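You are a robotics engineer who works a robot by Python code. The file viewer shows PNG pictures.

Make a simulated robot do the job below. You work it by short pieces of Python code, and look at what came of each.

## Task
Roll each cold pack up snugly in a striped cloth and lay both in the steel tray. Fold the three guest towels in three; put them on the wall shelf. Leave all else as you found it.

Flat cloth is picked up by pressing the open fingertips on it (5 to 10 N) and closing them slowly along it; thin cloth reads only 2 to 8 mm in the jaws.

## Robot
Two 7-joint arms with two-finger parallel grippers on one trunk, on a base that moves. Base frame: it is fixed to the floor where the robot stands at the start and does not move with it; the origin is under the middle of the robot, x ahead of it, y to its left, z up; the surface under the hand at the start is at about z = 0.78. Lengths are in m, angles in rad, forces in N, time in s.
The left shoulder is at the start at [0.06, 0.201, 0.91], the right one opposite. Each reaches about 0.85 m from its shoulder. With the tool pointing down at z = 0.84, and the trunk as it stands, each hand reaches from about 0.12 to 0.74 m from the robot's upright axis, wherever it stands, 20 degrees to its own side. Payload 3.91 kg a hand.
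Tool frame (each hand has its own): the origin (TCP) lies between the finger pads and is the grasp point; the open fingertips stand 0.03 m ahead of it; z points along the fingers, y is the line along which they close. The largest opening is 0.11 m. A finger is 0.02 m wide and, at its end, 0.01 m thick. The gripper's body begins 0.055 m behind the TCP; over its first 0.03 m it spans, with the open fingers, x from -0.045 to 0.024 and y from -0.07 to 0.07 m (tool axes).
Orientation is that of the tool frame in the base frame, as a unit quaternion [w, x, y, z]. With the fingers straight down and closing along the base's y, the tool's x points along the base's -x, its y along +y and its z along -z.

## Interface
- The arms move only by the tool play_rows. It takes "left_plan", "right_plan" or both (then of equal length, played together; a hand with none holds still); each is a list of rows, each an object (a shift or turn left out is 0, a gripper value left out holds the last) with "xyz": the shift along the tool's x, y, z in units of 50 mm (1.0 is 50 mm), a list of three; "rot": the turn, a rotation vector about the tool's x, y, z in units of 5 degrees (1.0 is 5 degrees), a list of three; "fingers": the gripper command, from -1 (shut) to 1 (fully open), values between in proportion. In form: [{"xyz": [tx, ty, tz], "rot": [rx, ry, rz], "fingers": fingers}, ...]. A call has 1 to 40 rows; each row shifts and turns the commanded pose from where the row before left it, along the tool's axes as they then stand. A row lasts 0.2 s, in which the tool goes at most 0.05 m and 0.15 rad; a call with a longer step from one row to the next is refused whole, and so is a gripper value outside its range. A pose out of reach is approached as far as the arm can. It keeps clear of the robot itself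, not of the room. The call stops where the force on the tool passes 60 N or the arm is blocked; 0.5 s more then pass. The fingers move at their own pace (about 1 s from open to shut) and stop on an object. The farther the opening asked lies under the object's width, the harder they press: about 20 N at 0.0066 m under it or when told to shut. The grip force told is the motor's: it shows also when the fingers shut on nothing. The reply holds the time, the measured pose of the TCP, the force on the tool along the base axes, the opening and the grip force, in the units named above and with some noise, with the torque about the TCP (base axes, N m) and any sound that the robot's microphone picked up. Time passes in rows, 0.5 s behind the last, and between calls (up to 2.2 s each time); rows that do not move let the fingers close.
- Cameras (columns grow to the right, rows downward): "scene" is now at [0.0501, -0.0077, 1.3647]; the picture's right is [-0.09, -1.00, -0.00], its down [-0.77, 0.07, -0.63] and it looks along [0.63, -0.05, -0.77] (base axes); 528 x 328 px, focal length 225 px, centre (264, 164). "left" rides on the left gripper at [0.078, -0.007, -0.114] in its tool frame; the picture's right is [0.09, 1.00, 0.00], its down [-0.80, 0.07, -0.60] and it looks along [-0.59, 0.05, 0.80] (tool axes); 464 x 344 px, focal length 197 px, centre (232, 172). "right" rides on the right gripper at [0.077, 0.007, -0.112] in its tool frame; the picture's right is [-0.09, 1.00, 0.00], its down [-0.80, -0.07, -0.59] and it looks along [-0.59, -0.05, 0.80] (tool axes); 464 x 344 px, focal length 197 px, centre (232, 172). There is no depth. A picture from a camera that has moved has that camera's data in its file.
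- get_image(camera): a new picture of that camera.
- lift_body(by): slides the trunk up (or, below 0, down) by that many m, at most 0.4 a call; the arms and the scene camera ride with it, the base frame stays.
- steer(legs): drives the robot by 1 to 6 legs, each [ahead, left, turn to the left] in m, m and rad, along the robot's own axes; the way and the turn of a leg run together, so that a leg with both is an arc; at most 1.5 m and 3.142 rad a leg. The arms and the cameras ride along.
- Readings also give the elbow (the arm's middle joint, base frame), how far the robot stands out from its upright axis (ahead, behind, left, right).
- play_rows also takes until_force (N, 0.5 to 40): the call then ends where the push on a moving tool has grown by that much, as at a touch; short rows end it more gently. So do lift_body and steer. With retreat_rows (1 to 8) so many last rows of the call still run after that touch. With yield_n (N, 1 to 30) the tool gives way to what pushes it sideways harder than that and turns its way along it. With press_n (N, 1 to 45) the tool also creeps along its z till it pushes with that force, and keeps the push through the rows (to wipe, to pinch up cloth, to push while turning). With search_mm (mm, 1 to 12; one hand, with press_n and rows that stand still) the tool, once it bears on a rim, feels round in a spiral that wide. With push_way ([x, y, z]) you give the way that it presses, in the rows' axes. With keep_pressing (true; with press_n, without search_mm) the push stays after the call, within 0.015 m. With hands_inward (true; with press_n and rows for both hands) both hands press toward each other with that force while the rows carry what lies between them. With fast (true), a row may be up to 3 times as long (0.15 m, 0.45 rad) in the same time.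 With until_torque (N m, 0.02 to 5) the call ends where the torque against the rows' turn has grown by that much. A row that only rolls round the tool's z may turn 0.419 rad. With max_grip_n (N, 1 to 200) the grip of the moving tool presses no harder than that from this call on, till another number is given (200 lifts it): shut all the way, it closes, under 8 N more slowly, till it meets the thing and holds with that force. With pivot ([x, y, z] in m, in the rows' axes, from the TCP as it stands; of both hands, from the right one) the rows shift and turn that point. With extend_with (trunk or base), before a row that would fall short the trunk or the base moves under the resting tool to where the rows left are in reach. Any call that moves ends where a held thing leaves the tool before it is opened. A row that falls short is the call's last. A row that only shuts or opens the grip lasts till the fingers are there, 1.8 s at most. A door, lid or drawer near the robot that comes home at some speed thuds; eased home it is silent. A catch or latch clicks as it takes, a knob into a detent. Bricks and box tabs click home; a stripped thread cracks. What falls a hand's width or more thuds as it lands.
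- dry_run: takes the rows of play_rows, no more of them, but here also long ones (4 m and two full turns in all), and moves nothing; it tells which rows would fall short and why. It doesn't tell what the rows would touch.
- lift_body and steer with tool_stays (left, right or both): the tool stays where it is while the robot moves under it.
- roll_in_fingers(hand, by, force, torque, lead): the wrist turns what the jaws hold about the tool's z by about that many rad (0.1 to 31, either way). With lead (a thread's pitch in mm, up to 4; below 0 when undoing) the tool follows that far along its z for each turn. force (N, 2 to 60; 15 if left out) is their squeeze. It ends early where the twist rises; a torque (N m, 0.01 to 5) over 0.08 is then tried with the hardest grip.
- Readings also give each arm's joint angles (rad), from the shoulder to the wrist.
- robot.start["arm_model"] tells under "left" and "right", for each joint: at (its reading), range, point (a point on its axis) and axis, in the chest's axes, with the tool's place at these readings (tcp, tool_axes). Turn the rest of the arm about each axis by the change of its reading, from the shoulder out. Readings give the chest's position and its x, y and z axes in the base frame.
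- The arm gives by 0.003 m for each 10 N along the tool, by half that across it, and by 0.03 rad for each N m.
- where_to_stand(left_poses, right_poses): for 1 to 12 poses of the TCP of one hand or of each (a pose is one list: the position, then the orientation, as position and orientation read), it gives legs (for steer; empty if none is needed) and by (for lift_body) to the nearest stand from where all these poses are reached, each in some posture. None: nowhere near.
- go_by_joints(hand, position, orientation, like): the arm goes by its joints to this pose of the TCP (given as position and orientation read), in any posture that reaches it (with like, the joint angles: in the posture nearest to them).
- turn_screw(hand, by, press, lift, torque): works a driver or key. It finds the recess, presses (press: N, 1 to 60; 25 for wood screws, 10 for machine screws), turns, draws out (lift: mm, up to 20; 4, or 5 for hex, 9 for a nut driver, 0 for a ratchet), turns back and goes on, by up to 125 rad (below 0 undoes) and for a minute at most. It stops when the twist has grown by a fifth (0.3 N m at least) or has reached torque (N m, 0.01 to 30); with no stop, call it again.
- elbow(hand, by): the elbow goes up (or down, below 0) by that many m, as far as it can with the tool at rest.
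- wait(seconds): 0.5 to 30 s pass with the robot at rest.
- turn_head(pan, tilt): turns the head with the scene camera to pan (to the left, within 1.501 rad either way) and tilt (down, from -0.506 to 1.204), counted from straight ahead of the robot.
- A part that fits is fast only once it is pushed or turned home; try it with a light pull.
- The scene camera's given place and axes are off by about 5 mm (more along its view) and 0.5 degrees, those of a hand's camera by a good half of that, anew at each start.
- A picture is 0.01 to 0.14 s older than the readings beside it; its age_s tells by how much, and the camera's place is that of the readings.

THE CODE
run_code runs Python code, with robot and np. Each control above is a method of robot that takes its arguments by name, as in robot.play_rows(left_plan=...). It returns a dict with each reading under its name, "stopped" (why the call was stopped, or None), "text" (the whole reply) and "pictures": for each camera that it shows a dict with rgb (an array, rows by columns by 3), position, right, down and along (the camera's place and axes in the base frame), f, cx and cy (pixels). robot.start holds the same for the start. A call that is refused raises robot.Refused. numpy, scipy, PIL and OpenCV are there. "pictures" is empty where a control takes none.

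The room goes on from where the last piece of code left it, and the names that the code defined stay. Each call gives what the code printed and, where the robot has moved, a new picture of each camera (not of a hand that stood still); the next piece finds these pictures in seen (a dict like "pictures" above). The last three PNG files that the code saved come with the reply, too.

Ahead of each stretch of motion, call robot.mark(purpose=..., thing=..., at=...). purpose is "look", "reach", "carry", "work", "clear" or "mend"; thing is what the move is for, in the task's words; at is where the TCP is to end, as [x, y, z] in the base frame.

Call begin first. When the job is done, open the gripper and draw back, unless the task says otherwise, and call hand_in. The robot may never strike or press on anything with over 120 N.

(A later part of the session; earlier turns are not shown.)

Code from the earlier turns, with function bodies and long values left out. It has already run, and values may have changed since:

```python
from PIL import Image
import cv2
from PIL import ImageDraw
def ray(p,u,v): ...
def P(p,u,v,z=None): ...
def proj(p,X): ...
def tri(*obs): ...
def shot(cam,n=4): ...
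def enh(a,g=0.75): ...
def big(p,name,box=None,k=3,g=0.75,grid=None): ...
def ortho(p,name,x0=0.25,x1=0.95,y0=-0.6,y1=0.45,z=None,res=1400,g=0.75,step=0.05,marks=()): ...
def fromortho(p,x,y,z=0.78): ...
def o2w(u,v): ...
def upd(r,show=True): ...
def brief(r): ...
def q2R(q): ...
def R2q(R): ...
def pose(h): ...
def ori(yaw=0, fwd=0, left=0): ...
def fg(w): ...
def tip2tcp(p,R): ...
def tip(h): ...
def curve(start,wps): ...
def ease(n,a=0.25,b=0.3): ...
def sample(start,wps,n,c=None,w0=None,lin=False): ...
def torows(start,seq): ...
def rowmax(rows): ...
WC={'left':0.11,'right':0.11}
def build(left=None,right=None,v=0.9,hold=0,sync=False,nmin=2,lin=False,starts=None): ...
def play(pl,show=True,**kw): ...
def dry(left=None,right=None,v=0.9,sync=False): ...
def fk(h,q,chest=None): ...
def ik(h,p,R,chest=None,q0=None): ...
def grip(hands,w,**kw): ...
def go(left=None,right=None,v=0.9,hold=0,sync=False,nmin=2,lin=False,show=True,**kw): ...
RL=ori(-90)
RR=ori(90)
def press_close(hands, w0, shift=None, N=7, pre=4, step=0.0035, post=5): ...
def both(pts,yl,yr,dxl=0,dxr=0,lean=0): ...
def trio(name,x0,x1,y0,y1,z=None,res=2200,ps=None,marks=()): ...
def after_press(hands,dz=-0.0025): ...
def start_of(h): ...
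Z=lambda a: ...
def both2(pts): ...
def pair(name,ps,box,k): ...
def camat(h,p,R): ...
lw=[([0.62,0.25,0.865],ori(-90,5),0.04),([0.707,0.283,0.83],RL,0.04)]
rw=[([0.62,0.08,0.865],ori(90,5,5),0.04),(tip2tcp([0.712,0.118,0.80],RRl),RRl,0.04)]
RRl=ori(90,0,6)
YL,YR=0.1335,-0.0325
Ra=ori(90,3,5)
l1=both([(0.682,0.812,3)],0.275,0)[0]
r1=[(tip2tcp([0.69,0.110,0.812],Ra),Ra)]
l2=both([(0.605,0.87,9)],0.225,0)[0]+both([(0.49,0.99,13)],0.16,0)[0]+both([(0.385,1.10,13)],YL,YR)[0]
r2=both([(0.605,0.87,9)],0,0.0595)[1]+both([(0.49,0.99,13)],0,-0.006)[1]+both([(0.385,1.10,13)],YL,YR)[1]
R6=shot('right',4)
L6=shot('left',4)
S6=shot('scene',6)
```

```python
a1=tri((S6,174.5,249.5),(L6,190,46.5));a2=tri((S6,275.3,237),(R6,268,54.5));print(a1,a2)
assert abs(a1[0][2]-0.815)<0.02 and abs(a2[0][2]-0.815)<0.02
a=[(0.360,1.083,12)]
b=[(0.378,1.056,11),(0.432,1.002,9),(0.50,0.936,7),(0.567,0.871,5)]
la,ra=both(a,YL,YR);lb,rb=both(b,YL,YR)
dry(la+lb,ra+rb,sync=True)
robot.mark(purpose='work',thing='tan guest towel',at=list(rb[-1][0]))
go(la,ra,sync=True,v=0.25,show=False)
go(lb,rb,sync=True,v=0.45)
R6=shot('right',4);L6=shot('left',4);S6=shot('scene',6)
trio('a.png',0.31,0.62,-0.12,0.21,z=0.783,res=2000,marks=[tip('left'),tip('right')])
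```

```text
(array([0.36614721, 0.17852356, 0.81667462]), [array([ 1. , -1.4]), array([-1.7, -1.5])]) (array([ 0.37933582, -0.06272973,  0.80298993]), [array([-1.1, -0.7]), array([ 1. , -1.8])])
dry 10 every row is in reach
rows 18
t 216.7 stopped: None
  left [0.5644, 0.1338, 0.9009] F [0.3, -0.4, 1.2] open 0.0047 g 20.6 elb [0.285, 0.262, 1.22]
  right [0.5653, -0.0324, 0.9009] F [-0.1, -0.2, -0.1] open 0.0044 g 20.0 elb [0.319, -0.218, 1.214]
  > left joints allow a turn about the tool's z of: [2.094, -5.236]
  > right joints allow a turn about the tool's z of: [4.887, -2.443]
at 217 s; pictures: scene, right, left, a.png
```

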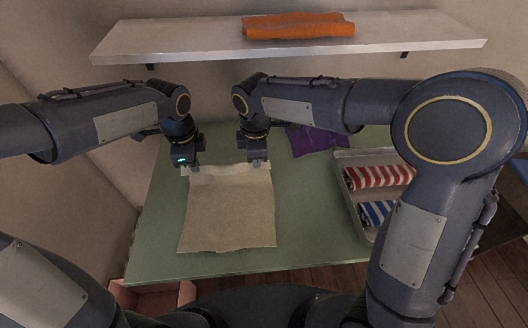

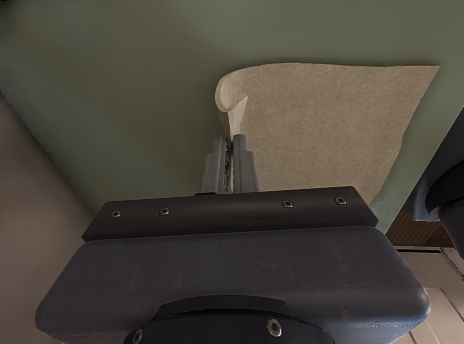

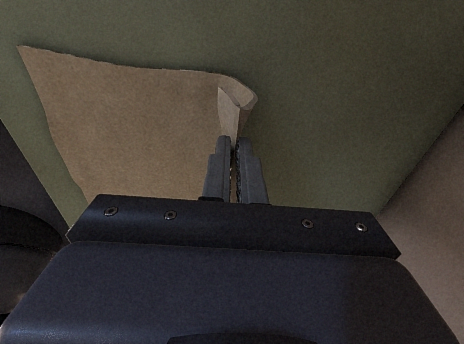

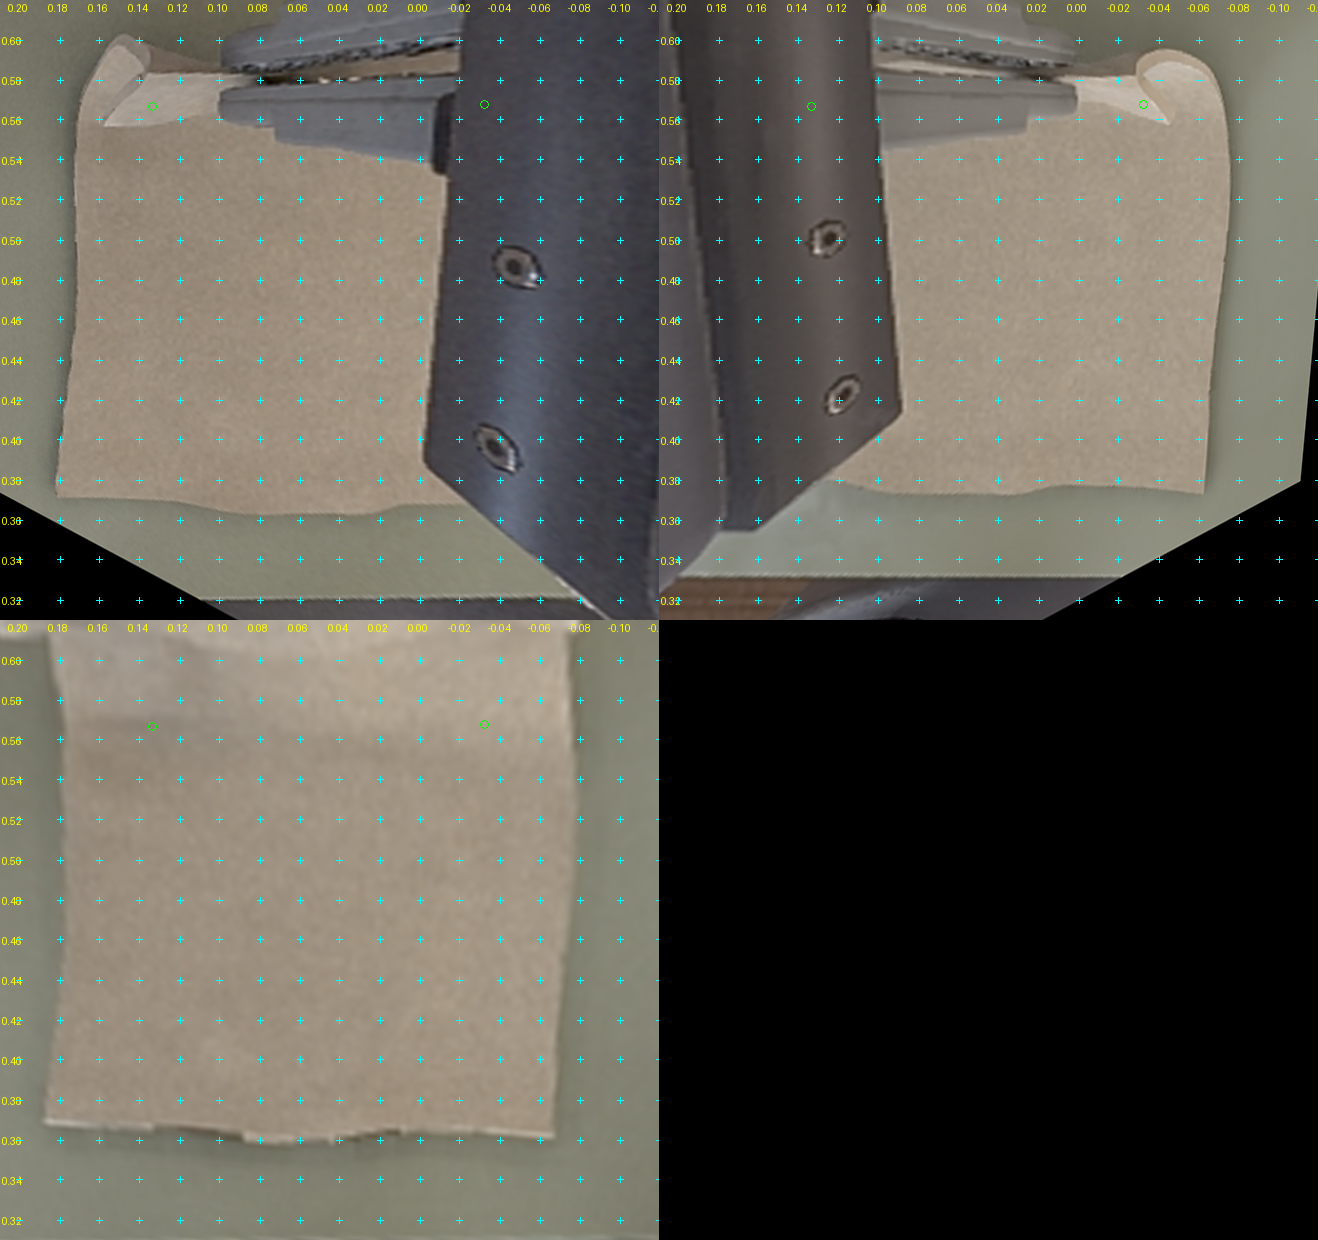

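```python
YL,YR=0.131,-0.035
pts=[(0.553,0.848,2),(0.527,0.823,-5),(0.508,0.807,-12),(0.511,0.798,-15),(0.519,0.7925,-15)]
lw,rw=both(pts,YL,YR)
robot.mark(purpose='work',thing='tan guest towel',at=list(rw[-1][0]))
go(lw,rw,sync=True,v=0.35)
R4=shot('right',2);L4=shot('left',2)
robot.mark(purpose='clear',thing='tan guest towel',at=[0.50,-0.035,0.84])
lw,rw=both([(0.501,0.7975,-15,0.042)],YL,YR)
go(lw,rw,nmin=3,hold=1,lin=True,show=False)
lw,rw=both([(0.497,0.818,-12),(0.44,0.822,-4)],YL,YR)
lw+=[(np.array([0.394,0.142,0.83]),RL,0.037)]; rw+=[(np.array([0.392,-0.025,0.83]),RR,0.037)]
robot.mark(purpose='reach',thing='tan guest towel',at=list(rw[-1][0]))
go(lw,rw,v=0.7,sync=True)
R6=shot('right',4);L6=shot('left',4);S6=shot('scene',6)
trio('a.png',0.33,0.62,-0.12,0.21,z=0.784,res=2000,marks=[tip('left'),tip('right')])
pair('b.png',(L4,R4),(140,50,330,210),4)
```

```text
rows 10
t 219.2 stopped: None
  left [0.526, 0.1302, 0.8218] F [0.3, 0.2, 3.1] open 0.0046 g 19.8 elb [0.346, 0.244, 1.196]
  right [0.5266, -0.0352, 0.8223] F [-0.2, -0.2, 2.1] open 0.0043 g 19.5 elb [0.372, -0.206, 1.183]
  > left joints allow a turn about the tool's z of: [2.618, -5.411]
  > right joints allow a turn about the tool's z of: [4.887, -2.793]
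rows 6
t 222.1 stopped: None
  left [0.3935, 0.142, 0.8303] F [0.3, -0.3, 0.8] open 0.0376 g 0.0 elb [0.202, 0.294, 1.23]
  right [0.3921, -0.0253, 0.83] F [0.1, 0.0, 0.0] open 0.0363 g 0.0 elb [0.269, -0.234, 1.233]
  > left joints allow a turn about the tool's z of: [2.094, -3.84]
  > right joints allow a turn about the tool's z of: [4.363, -3.316]
at 222 s; pictures: scene, right, left, a.png, t.png, b.png
```

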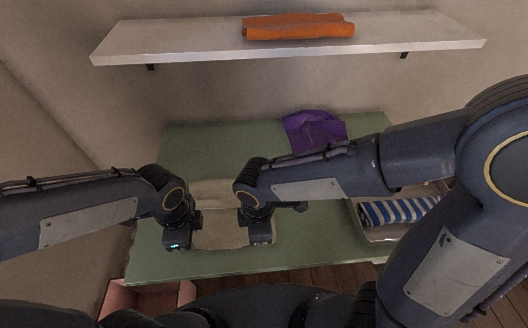

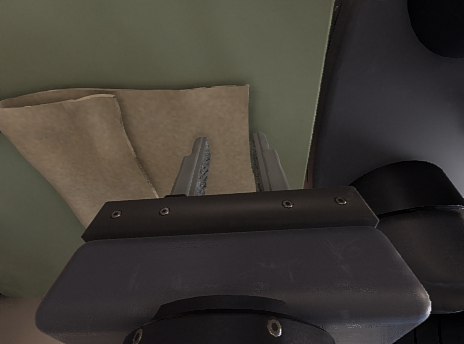

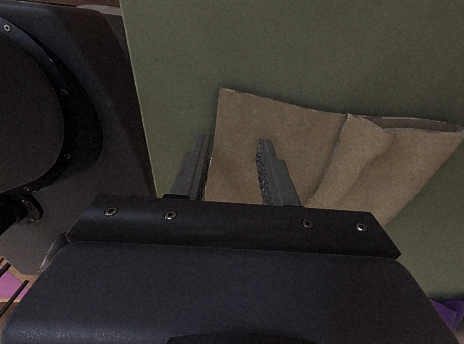

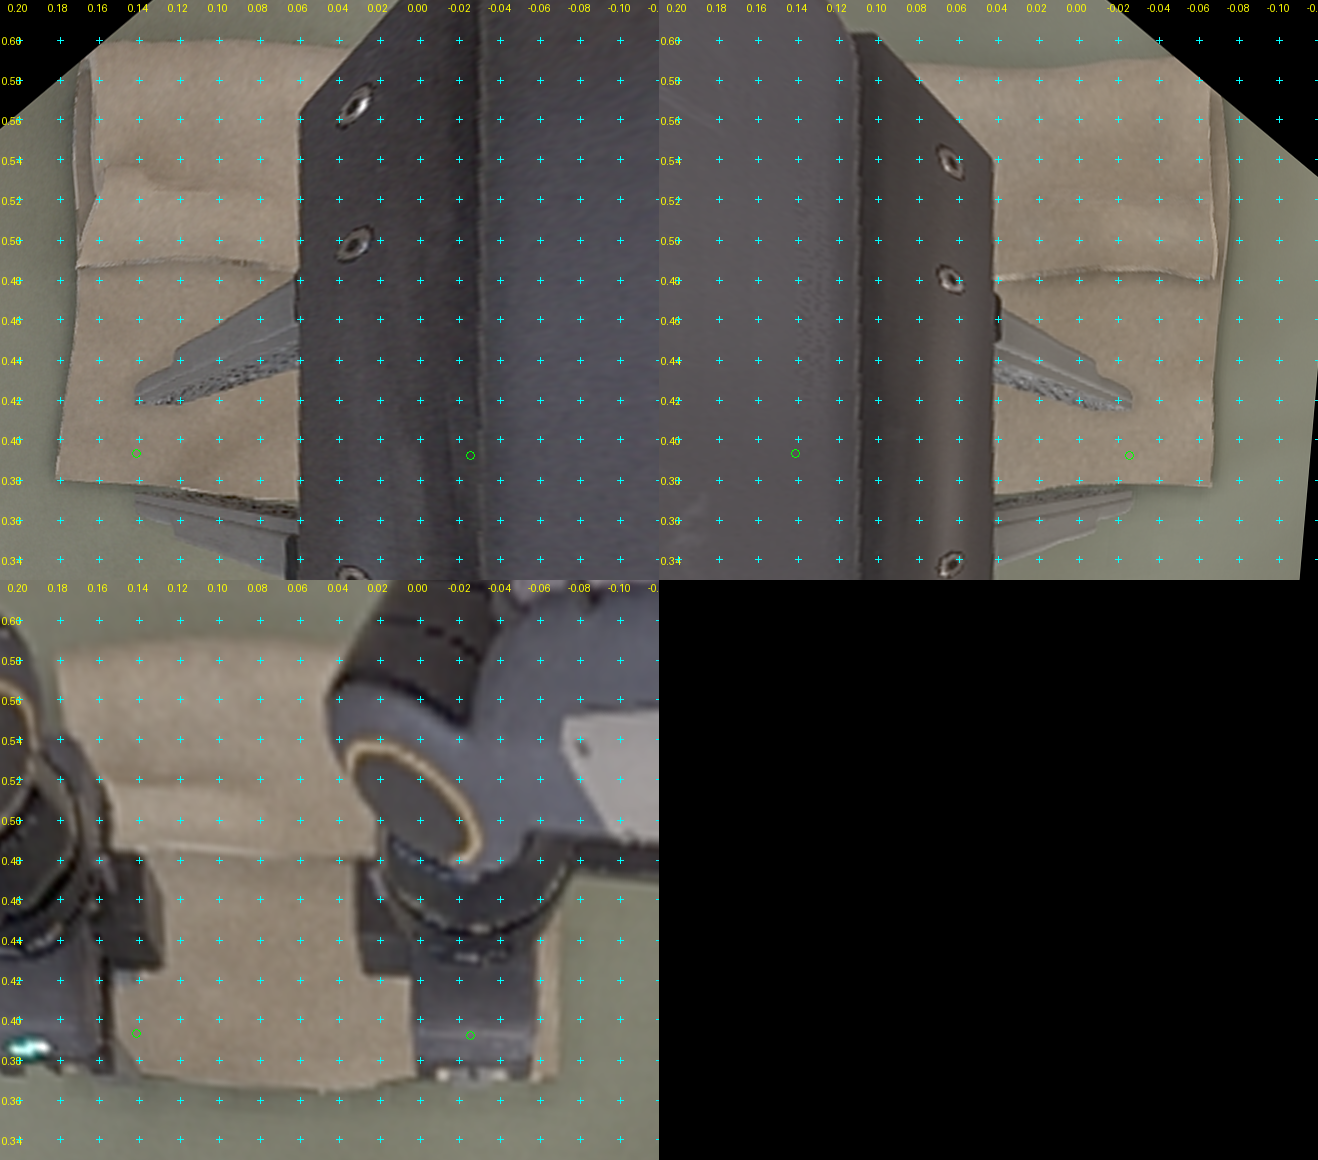

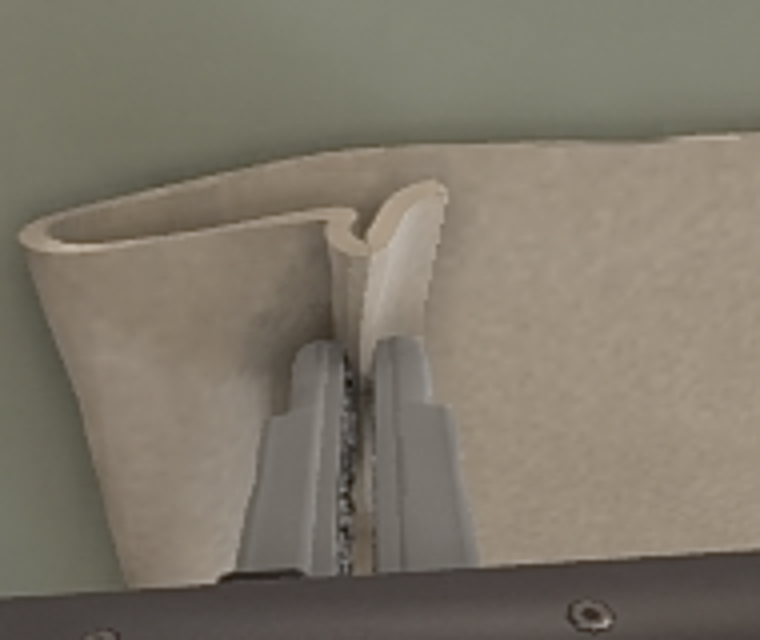

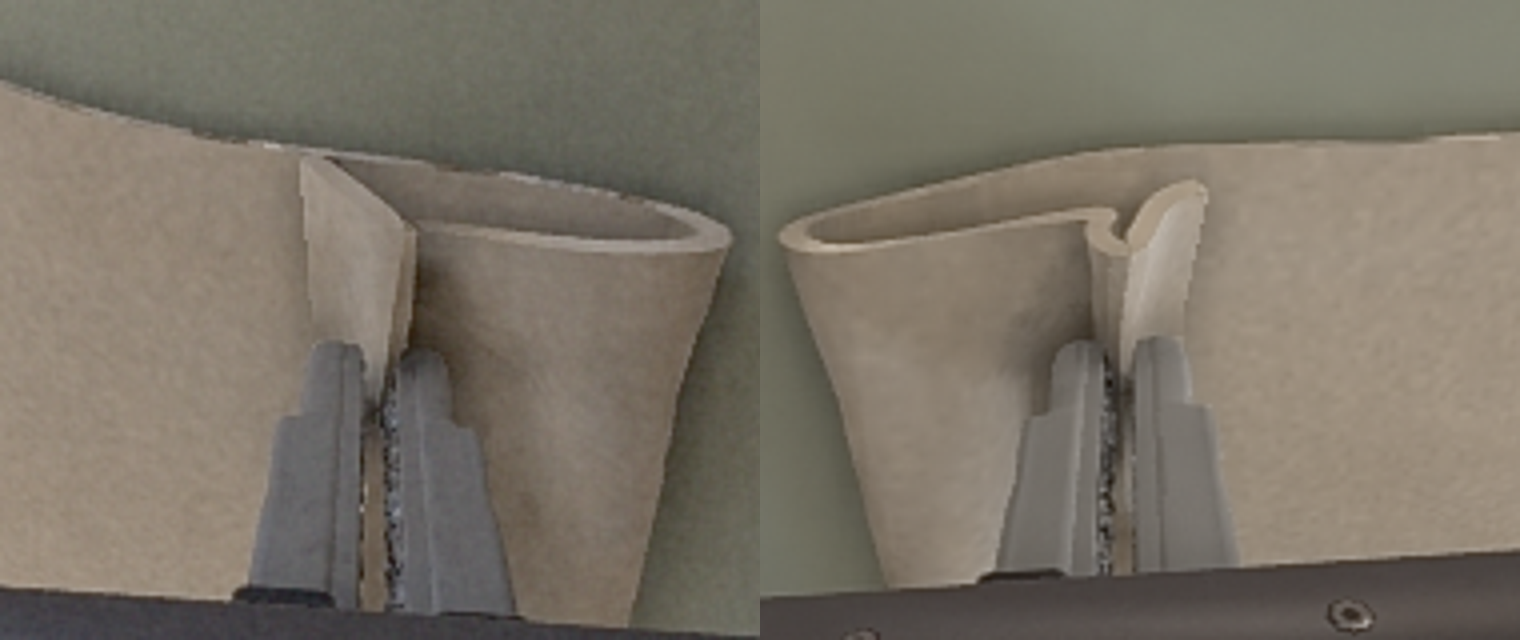

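```python
robot.mark(purpose='reach',thing='tan guest towel',at=[0.402,-0.026,0.814])
go([([0.4025,0.141,0.8145],ori(-93),0.037)],[([0.402,-0.026,0.8145],RR,0.037)],v=0.25,show=False)
robot.mark(purpose='work',thing='tan guest towel',at=[0.413,-0.026,0.813])
press_close(['left','right'],0.037,{'left':[0.011,0,0],'right':[0.011,0,0]},pre=3,post=4)
after_press(['left','right'])
R4=shot('right',2);L4=shot('left',2)
pair('b.png',(L4,R4),(140,50,330,210),4)
lw,rw=both2([(0.423,0.139,0.422,-0.028,0.813,-6),(0.449,0.137,0.449,-0.030,0.838,-17),(0.486,0.135,0.486,-0.032,0.846,-30),(0.518,0.133,0.518,-0.034,0.832,-41),(0.540,0.132,0.540,-0.035,0.809,-47)])
l2,r2=both([(0.528,0.823,-47,0.04),(0.548,0.835,-33,0.046),(0.566,0.826,-10,0.05)],0.131,-0.034)
dry(lw+l2,rw+r2,sync=True)
```

```text
rows 16
t 226.7 stopped: None
  left [0.4125, 0.1409, 0.8141] F [-1.6, -1.8, 6.4] open 0.0046 g 20.1 elb [0.231, 0.283, 1.23]
  right [0.4125, -0.0255, 0.8134] F [-1.9, -0.9, 7.7] open 0.0044 g 20.2 elb [0.289, -0.221, 1.227]
  > left joints allow a turn about the tool's z of: [2.094, -5.411]
  > right joints allow a turn about the tool's z of: [4.363, -3.142]
dry 15 every row is in reach
at 227 s; pictures: scene, right, left, t.png, b.png
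```

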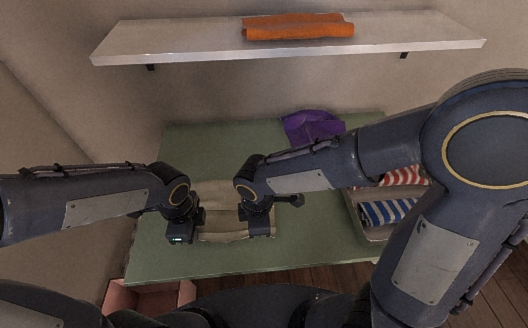

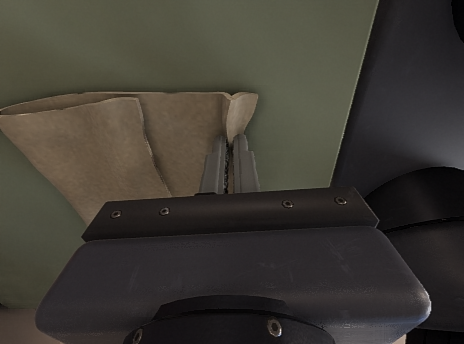

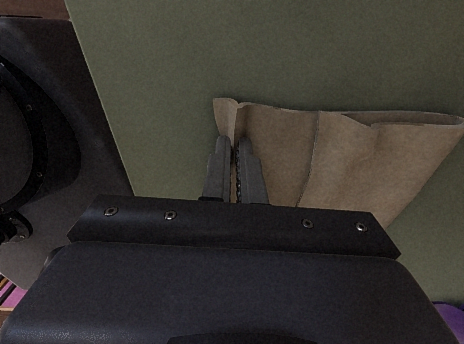

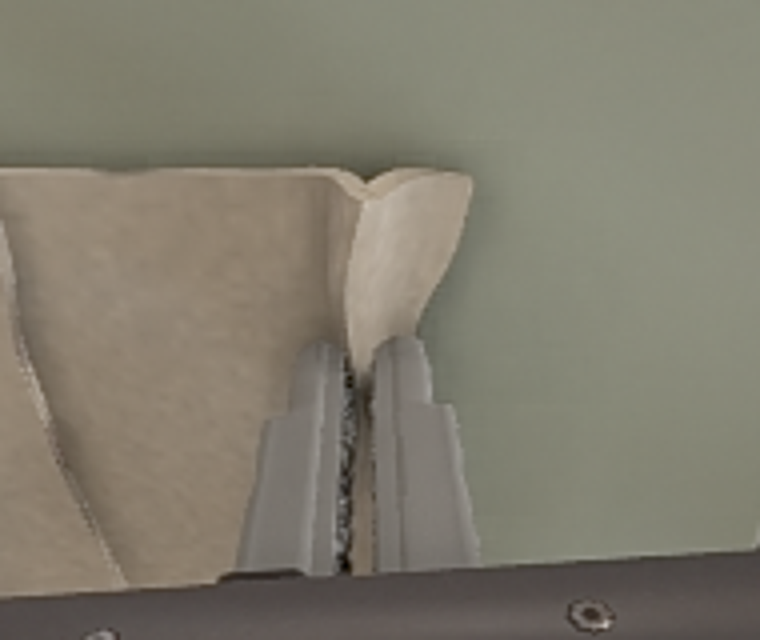

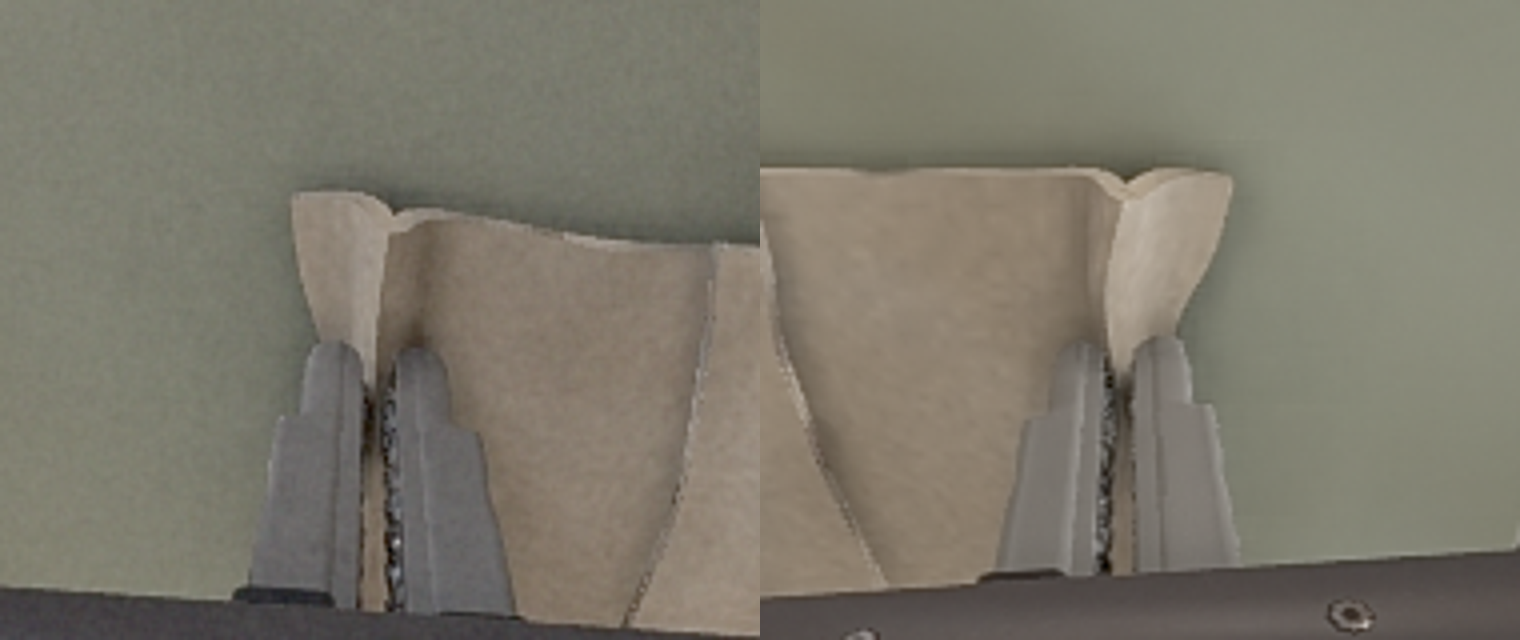

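```python
robot.mark(purpose='work',thing='tan guest towel',at=list(rw[-1][0]))
go(lw,rw,v=0.6,sync=True,show=False)
robot.mark(purpose='clear',thing='tan guest towel',at=list(r2[0][0]))
l0,r0=both([(0.528,0.823,-47,0.04)],0.132,-0.035)
go(l0,r0,nmin=3,hold=1,lin=True,show=False)
robot.mark(purpose='reach',thing='folded tan guest towel',at=list(r2[-1][0]))
l2,r2=both([(0.552,0.835,-33,0.046),(0.569,0.826,-10,0.05)],0.128,-0.032)
go(l2,r2,v=0.8,sync=True)
R6=shot('right',4);L6=shot('left',4);S6=shot('scene',6)
trio('a.png',0.42,0.64,-0.12,0.21,z=0.792,res=2200,marks=[tip('left'),tip('right')])
pair('b.png',(L6,R6),(120,40,350,210),3.5)
```

```text
rows 7
t 232.8 stopped: None
  left [0.5747, 0.1286, 0.8559] F [0.4, -0.2, 0.9] open 0.0479 g 0.1 elb [0.35, 0.242, 1.193]
  right [0.5744, -0.0318, 0.8556] F [0.3, -0.1, 0.1] open 0.0491 g 0.0 elb [0.377, -0.204, 1.179]
  > left joints allow a turn about the tool's z of: [2.094, -5.236]
  > right joints allow a turn about the tool's z of: [4.887, -2.443]
at 233 s; pictures: scene, right, left, a.png, t.png, b.png
```

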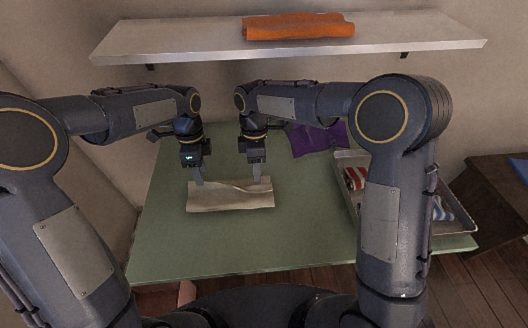

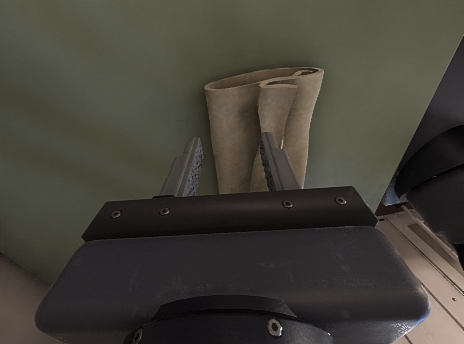

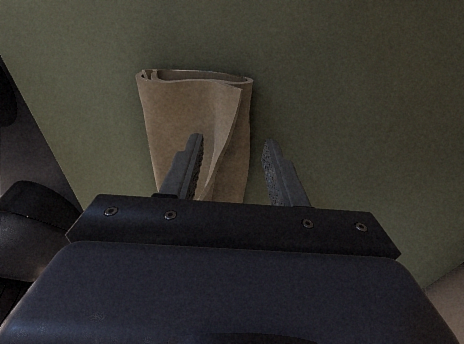

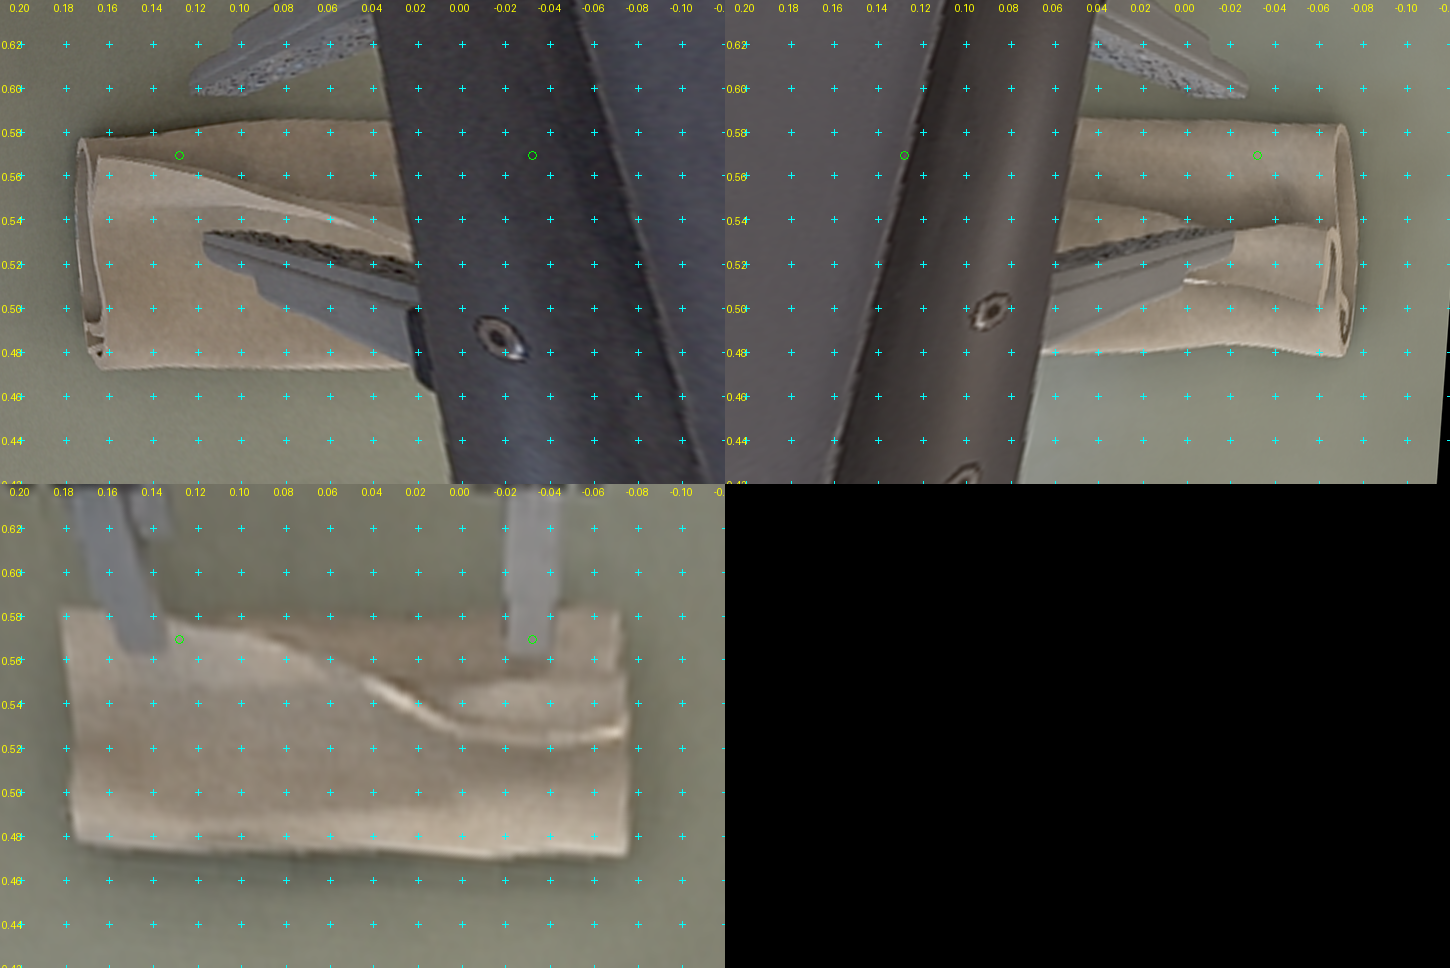

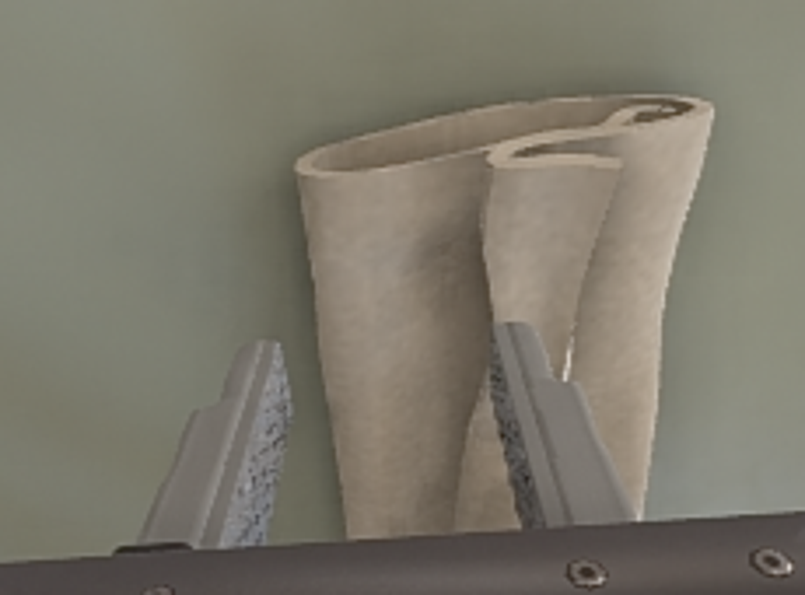

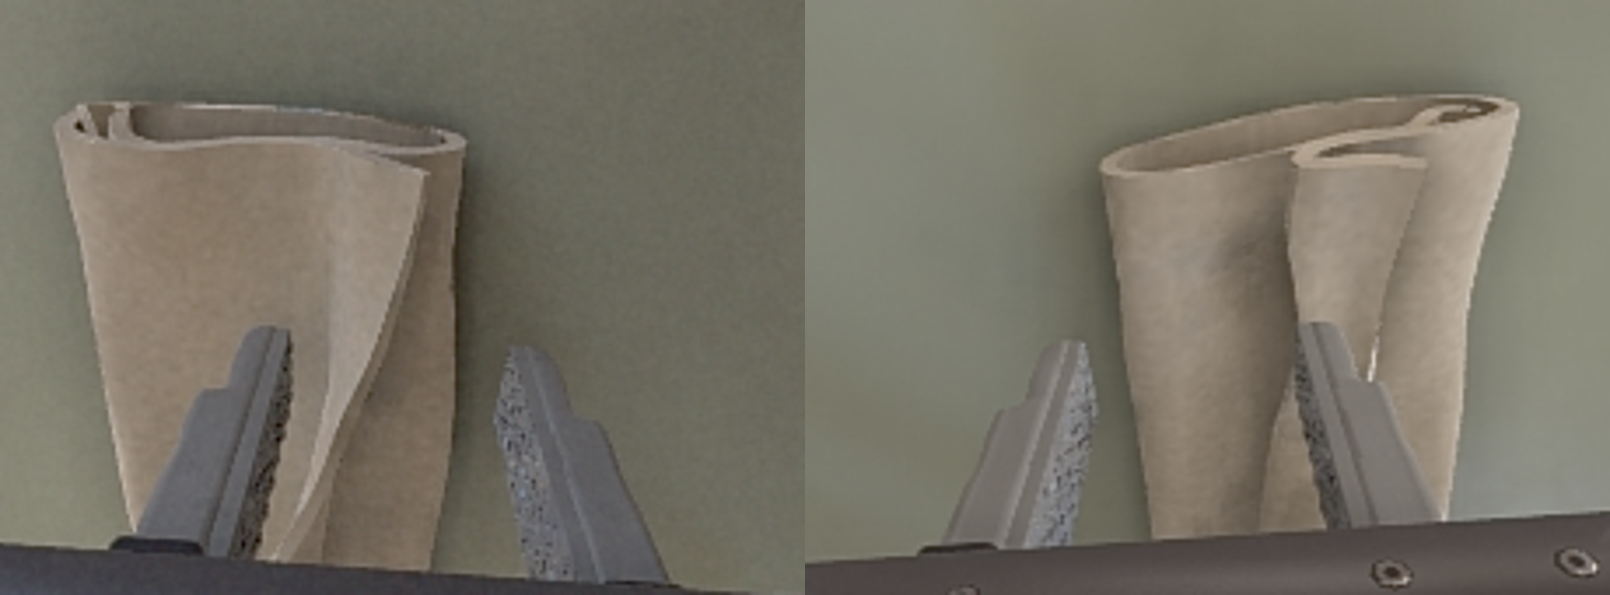

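```python
def side(p,name,y,x0,x1,z0,z1,res=8000,step=0.01):
    W=int((x1-x0)*res);H=int((z1-z0)*res)
    xs=x0+(np.arange(W)+.5)/res; zs=z1-(np.arange(H)+.5)/res
    Zz,Xx=np.meshgrid(zs,xs,indexing='ij'); X=np.stack([Xx,np.full_like(Xx,y),Zz],-1)
    uv=proj(p,X).astype('float32'); im=Image.fromarray(cv2.remap(enh(p['rgb'],0.6),uv[...,0],uv[...,1],cv2.INTER_CUBIC)); d=ImageDraw.Draw(im)
    for x in np.arange(x0,x1,step):
        d.text(((x-x0)*res,2),'%.2f'%x,fill='yellow')
        for z in np.arange(z0,z1,step):
            u=(x-x0)*res;v=(z1-z)*res; d.line([u-3,v,u+3,v],fill='cyan');d.line([u,v-3,u,v+3],fill='cyan')
    for z in np.arange(z0,z1,step): d.text((2,(z1-z)*res-10),'%.2f'%z,fill='yellow')
    im.save(name)
side(R6,'a.png',-0.072,0.46,0.61,0.76,0.84)
print(tri((R6,297,86),(S6,273.5,191.8)))
print(tri((R6,259.5,85),(S6,273,186)))
```

```text
(array([ 0.50960781, -0.0708637 ,  0.81156446]), [array([ 2.3, -6.8]), array([-1.7, -0.4])])
(array([ 0.53699384, -0.07288206,  0.8006771 ]), [array([ 1.8, -6.6]), array([-1.6, -0.5])])
at 233 s; pictures: a.png
```

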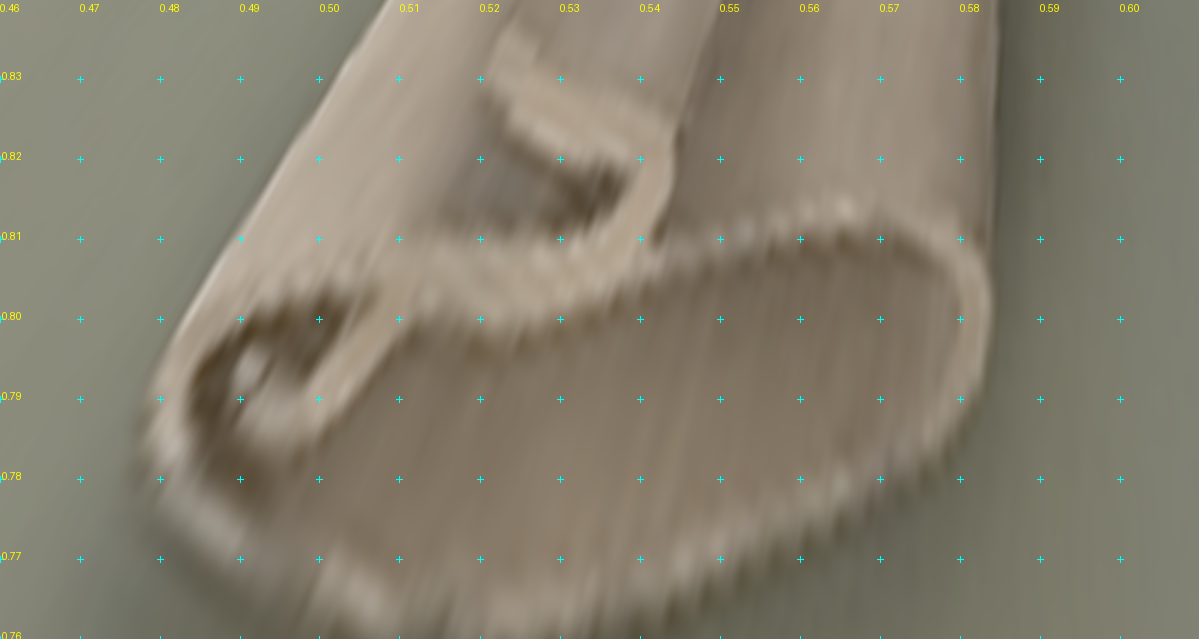

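```python
lw=both([(0.560,0.7868,-8,0.05)],0.128,0)[0]
rw=both([(0.545,0.826,-3),(0.527,0.815,3),(0.527,0.8003,4)],0,-0.028)[1]
robot.mark(purpose='mend',thing='tan guest towel',at=list(rw[-1][0]))
go(lw,rw,v=0.4,show=False)
rw=both([(0.55,0.8005,4),(0.575,0.803,3),(0.580,0.816,-2)],0,-0.028)[1]
robot.mark(purpose='mend',thing='tan guest towel',at=list(rw[-1][0]))
go(right=rw,v=0.22)
R6=shot('right',4);L6=shot('left',4);S6=shot('scene',6)
trio('a.png',0.42,0.64,-0.12,0.21,z=0.792,res=2200,marks=[tip('left'),tip('right')])
pair('b.png',(L6,R6),(120,40,380,210),3.2)
```

```text
rows 11
t 237.5 stopped: None
  left [0.5644, 0.1283, 0.8172] F [1.3, -0.2, 3.0] open 0.0506 g 0.0 elb [0.354, 0.242, 1.191]
  right [0.5815, -0.0278, 0.8467] F [0.1, -0.5, 0.0] open 0.0491 g 0.1 elb [0.364, -0.201, 1.188]
  > right joints allow a turn about the tool's z of: [4.887, -2.443]
at 237 s; pictures: scene, right, left, a.png, t.png, b.png
```

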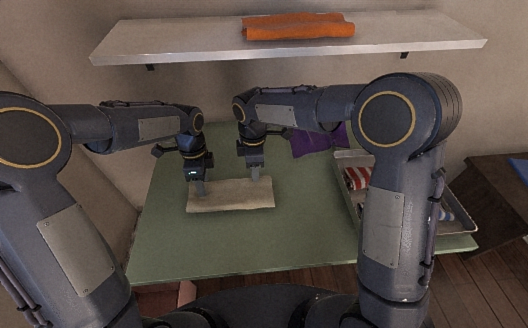

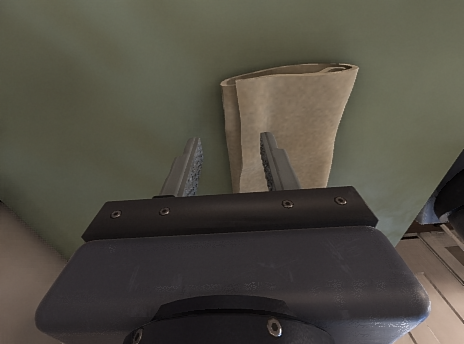

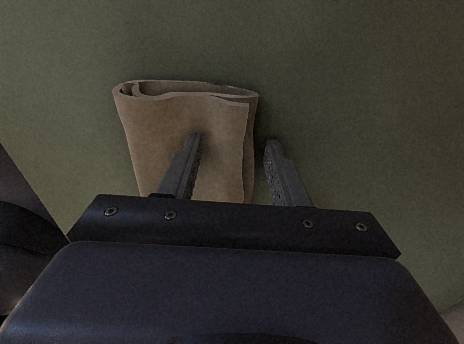

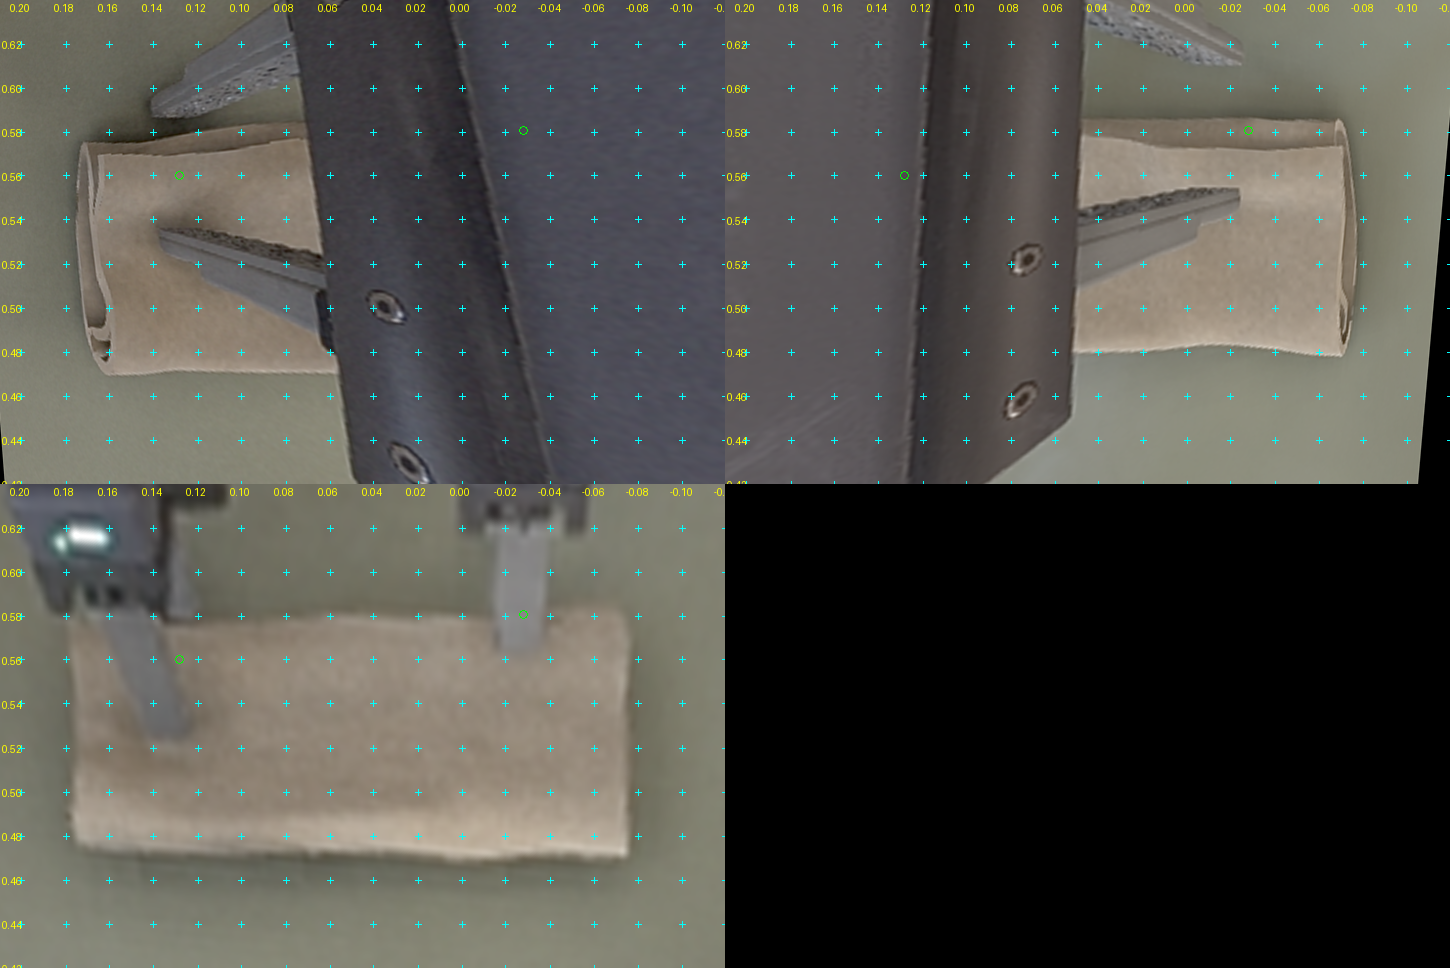

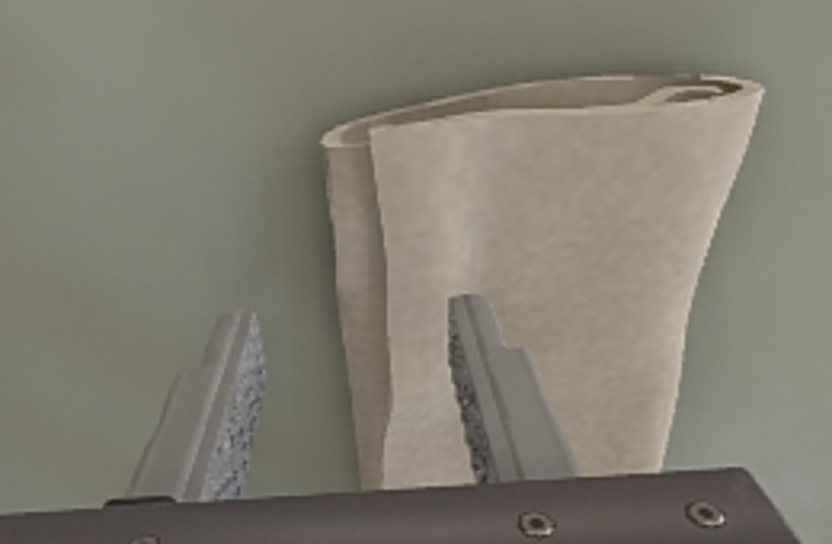

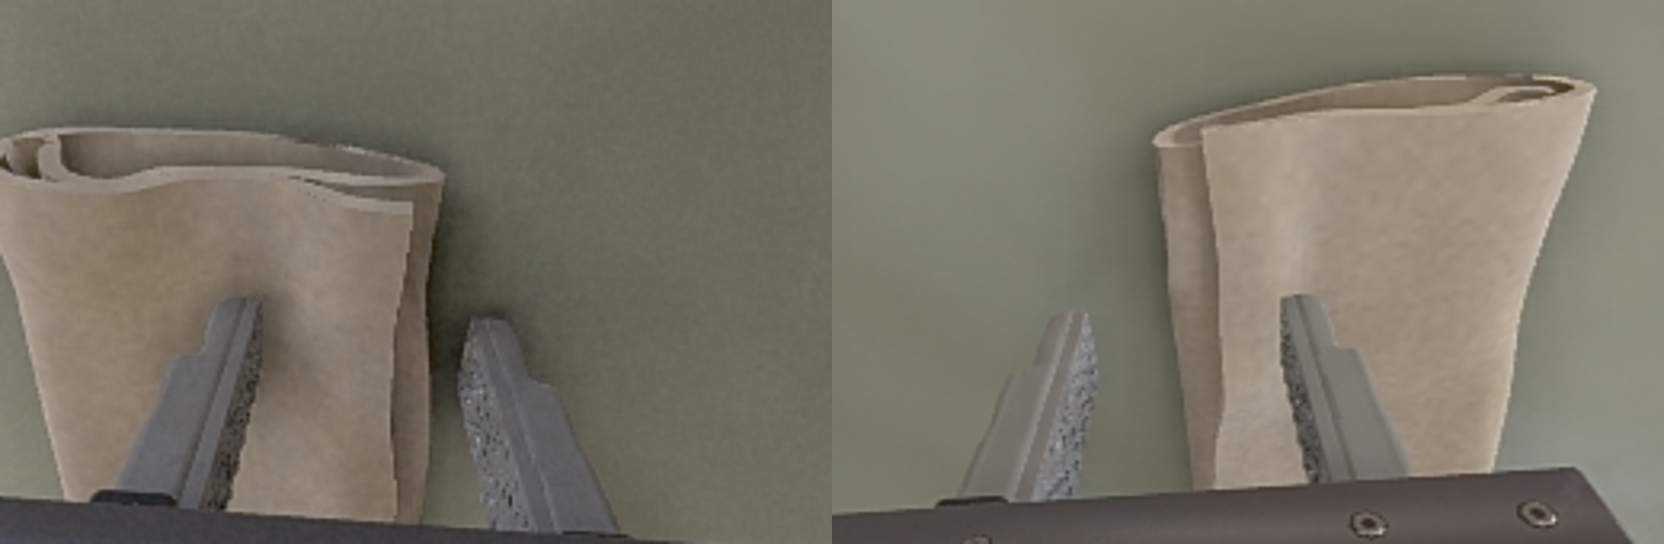

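```python
rw=both([(0.566,0.812,-7),(0.564,0.7865,-8,0.049)],0,-0.032)[1]
robot.mark(purpose='reach',thing='folded tan guest towel',at=list(rw[-1][0]))
go(right=rw,v=0.3,show=False)
lw,rw=both([(0.547,0.7868,-8,0.012)],0.128,-0.032,-0.002,0.002)
robot.mark(purpose='work',thing='folded tan guest towel',at=list(rw[-1][0]))
go(lw,rw,nmin=8,lin=True,show=False,max_grip_n=12)
r=upd(robot.play_rows(left_plan=[{'fingers':-1}],right_plan=[{'fingers':-1}])); WC['left']=WC['right']=0.0
R6=shot('right',4);L6=shot('left',4)
pair('b.png',(L6,R6),(130,50,340,210),4)
```

```text
t 241.8 stopped: None
  left [0.5493, 0.1275, 0.8184] F [2.4, -0.4, 7.6] open 0.0123 g 11.3 elb [0.344, 0.244, 1.197]
  right [0.5535, -0.0323, 0.8176] F [0.9, 0.9, 4.4] open 0.0118 g 10.9 elb [0.374, -0.203, 1.181]
  > left joints allow a turn about the tool's z of: [2.443, -5.236]
  > right joints allow a turn about the tool's z of: [4.887, -2.618]
at 242 s; pictures: scene, right, left, t.png, b.png
```

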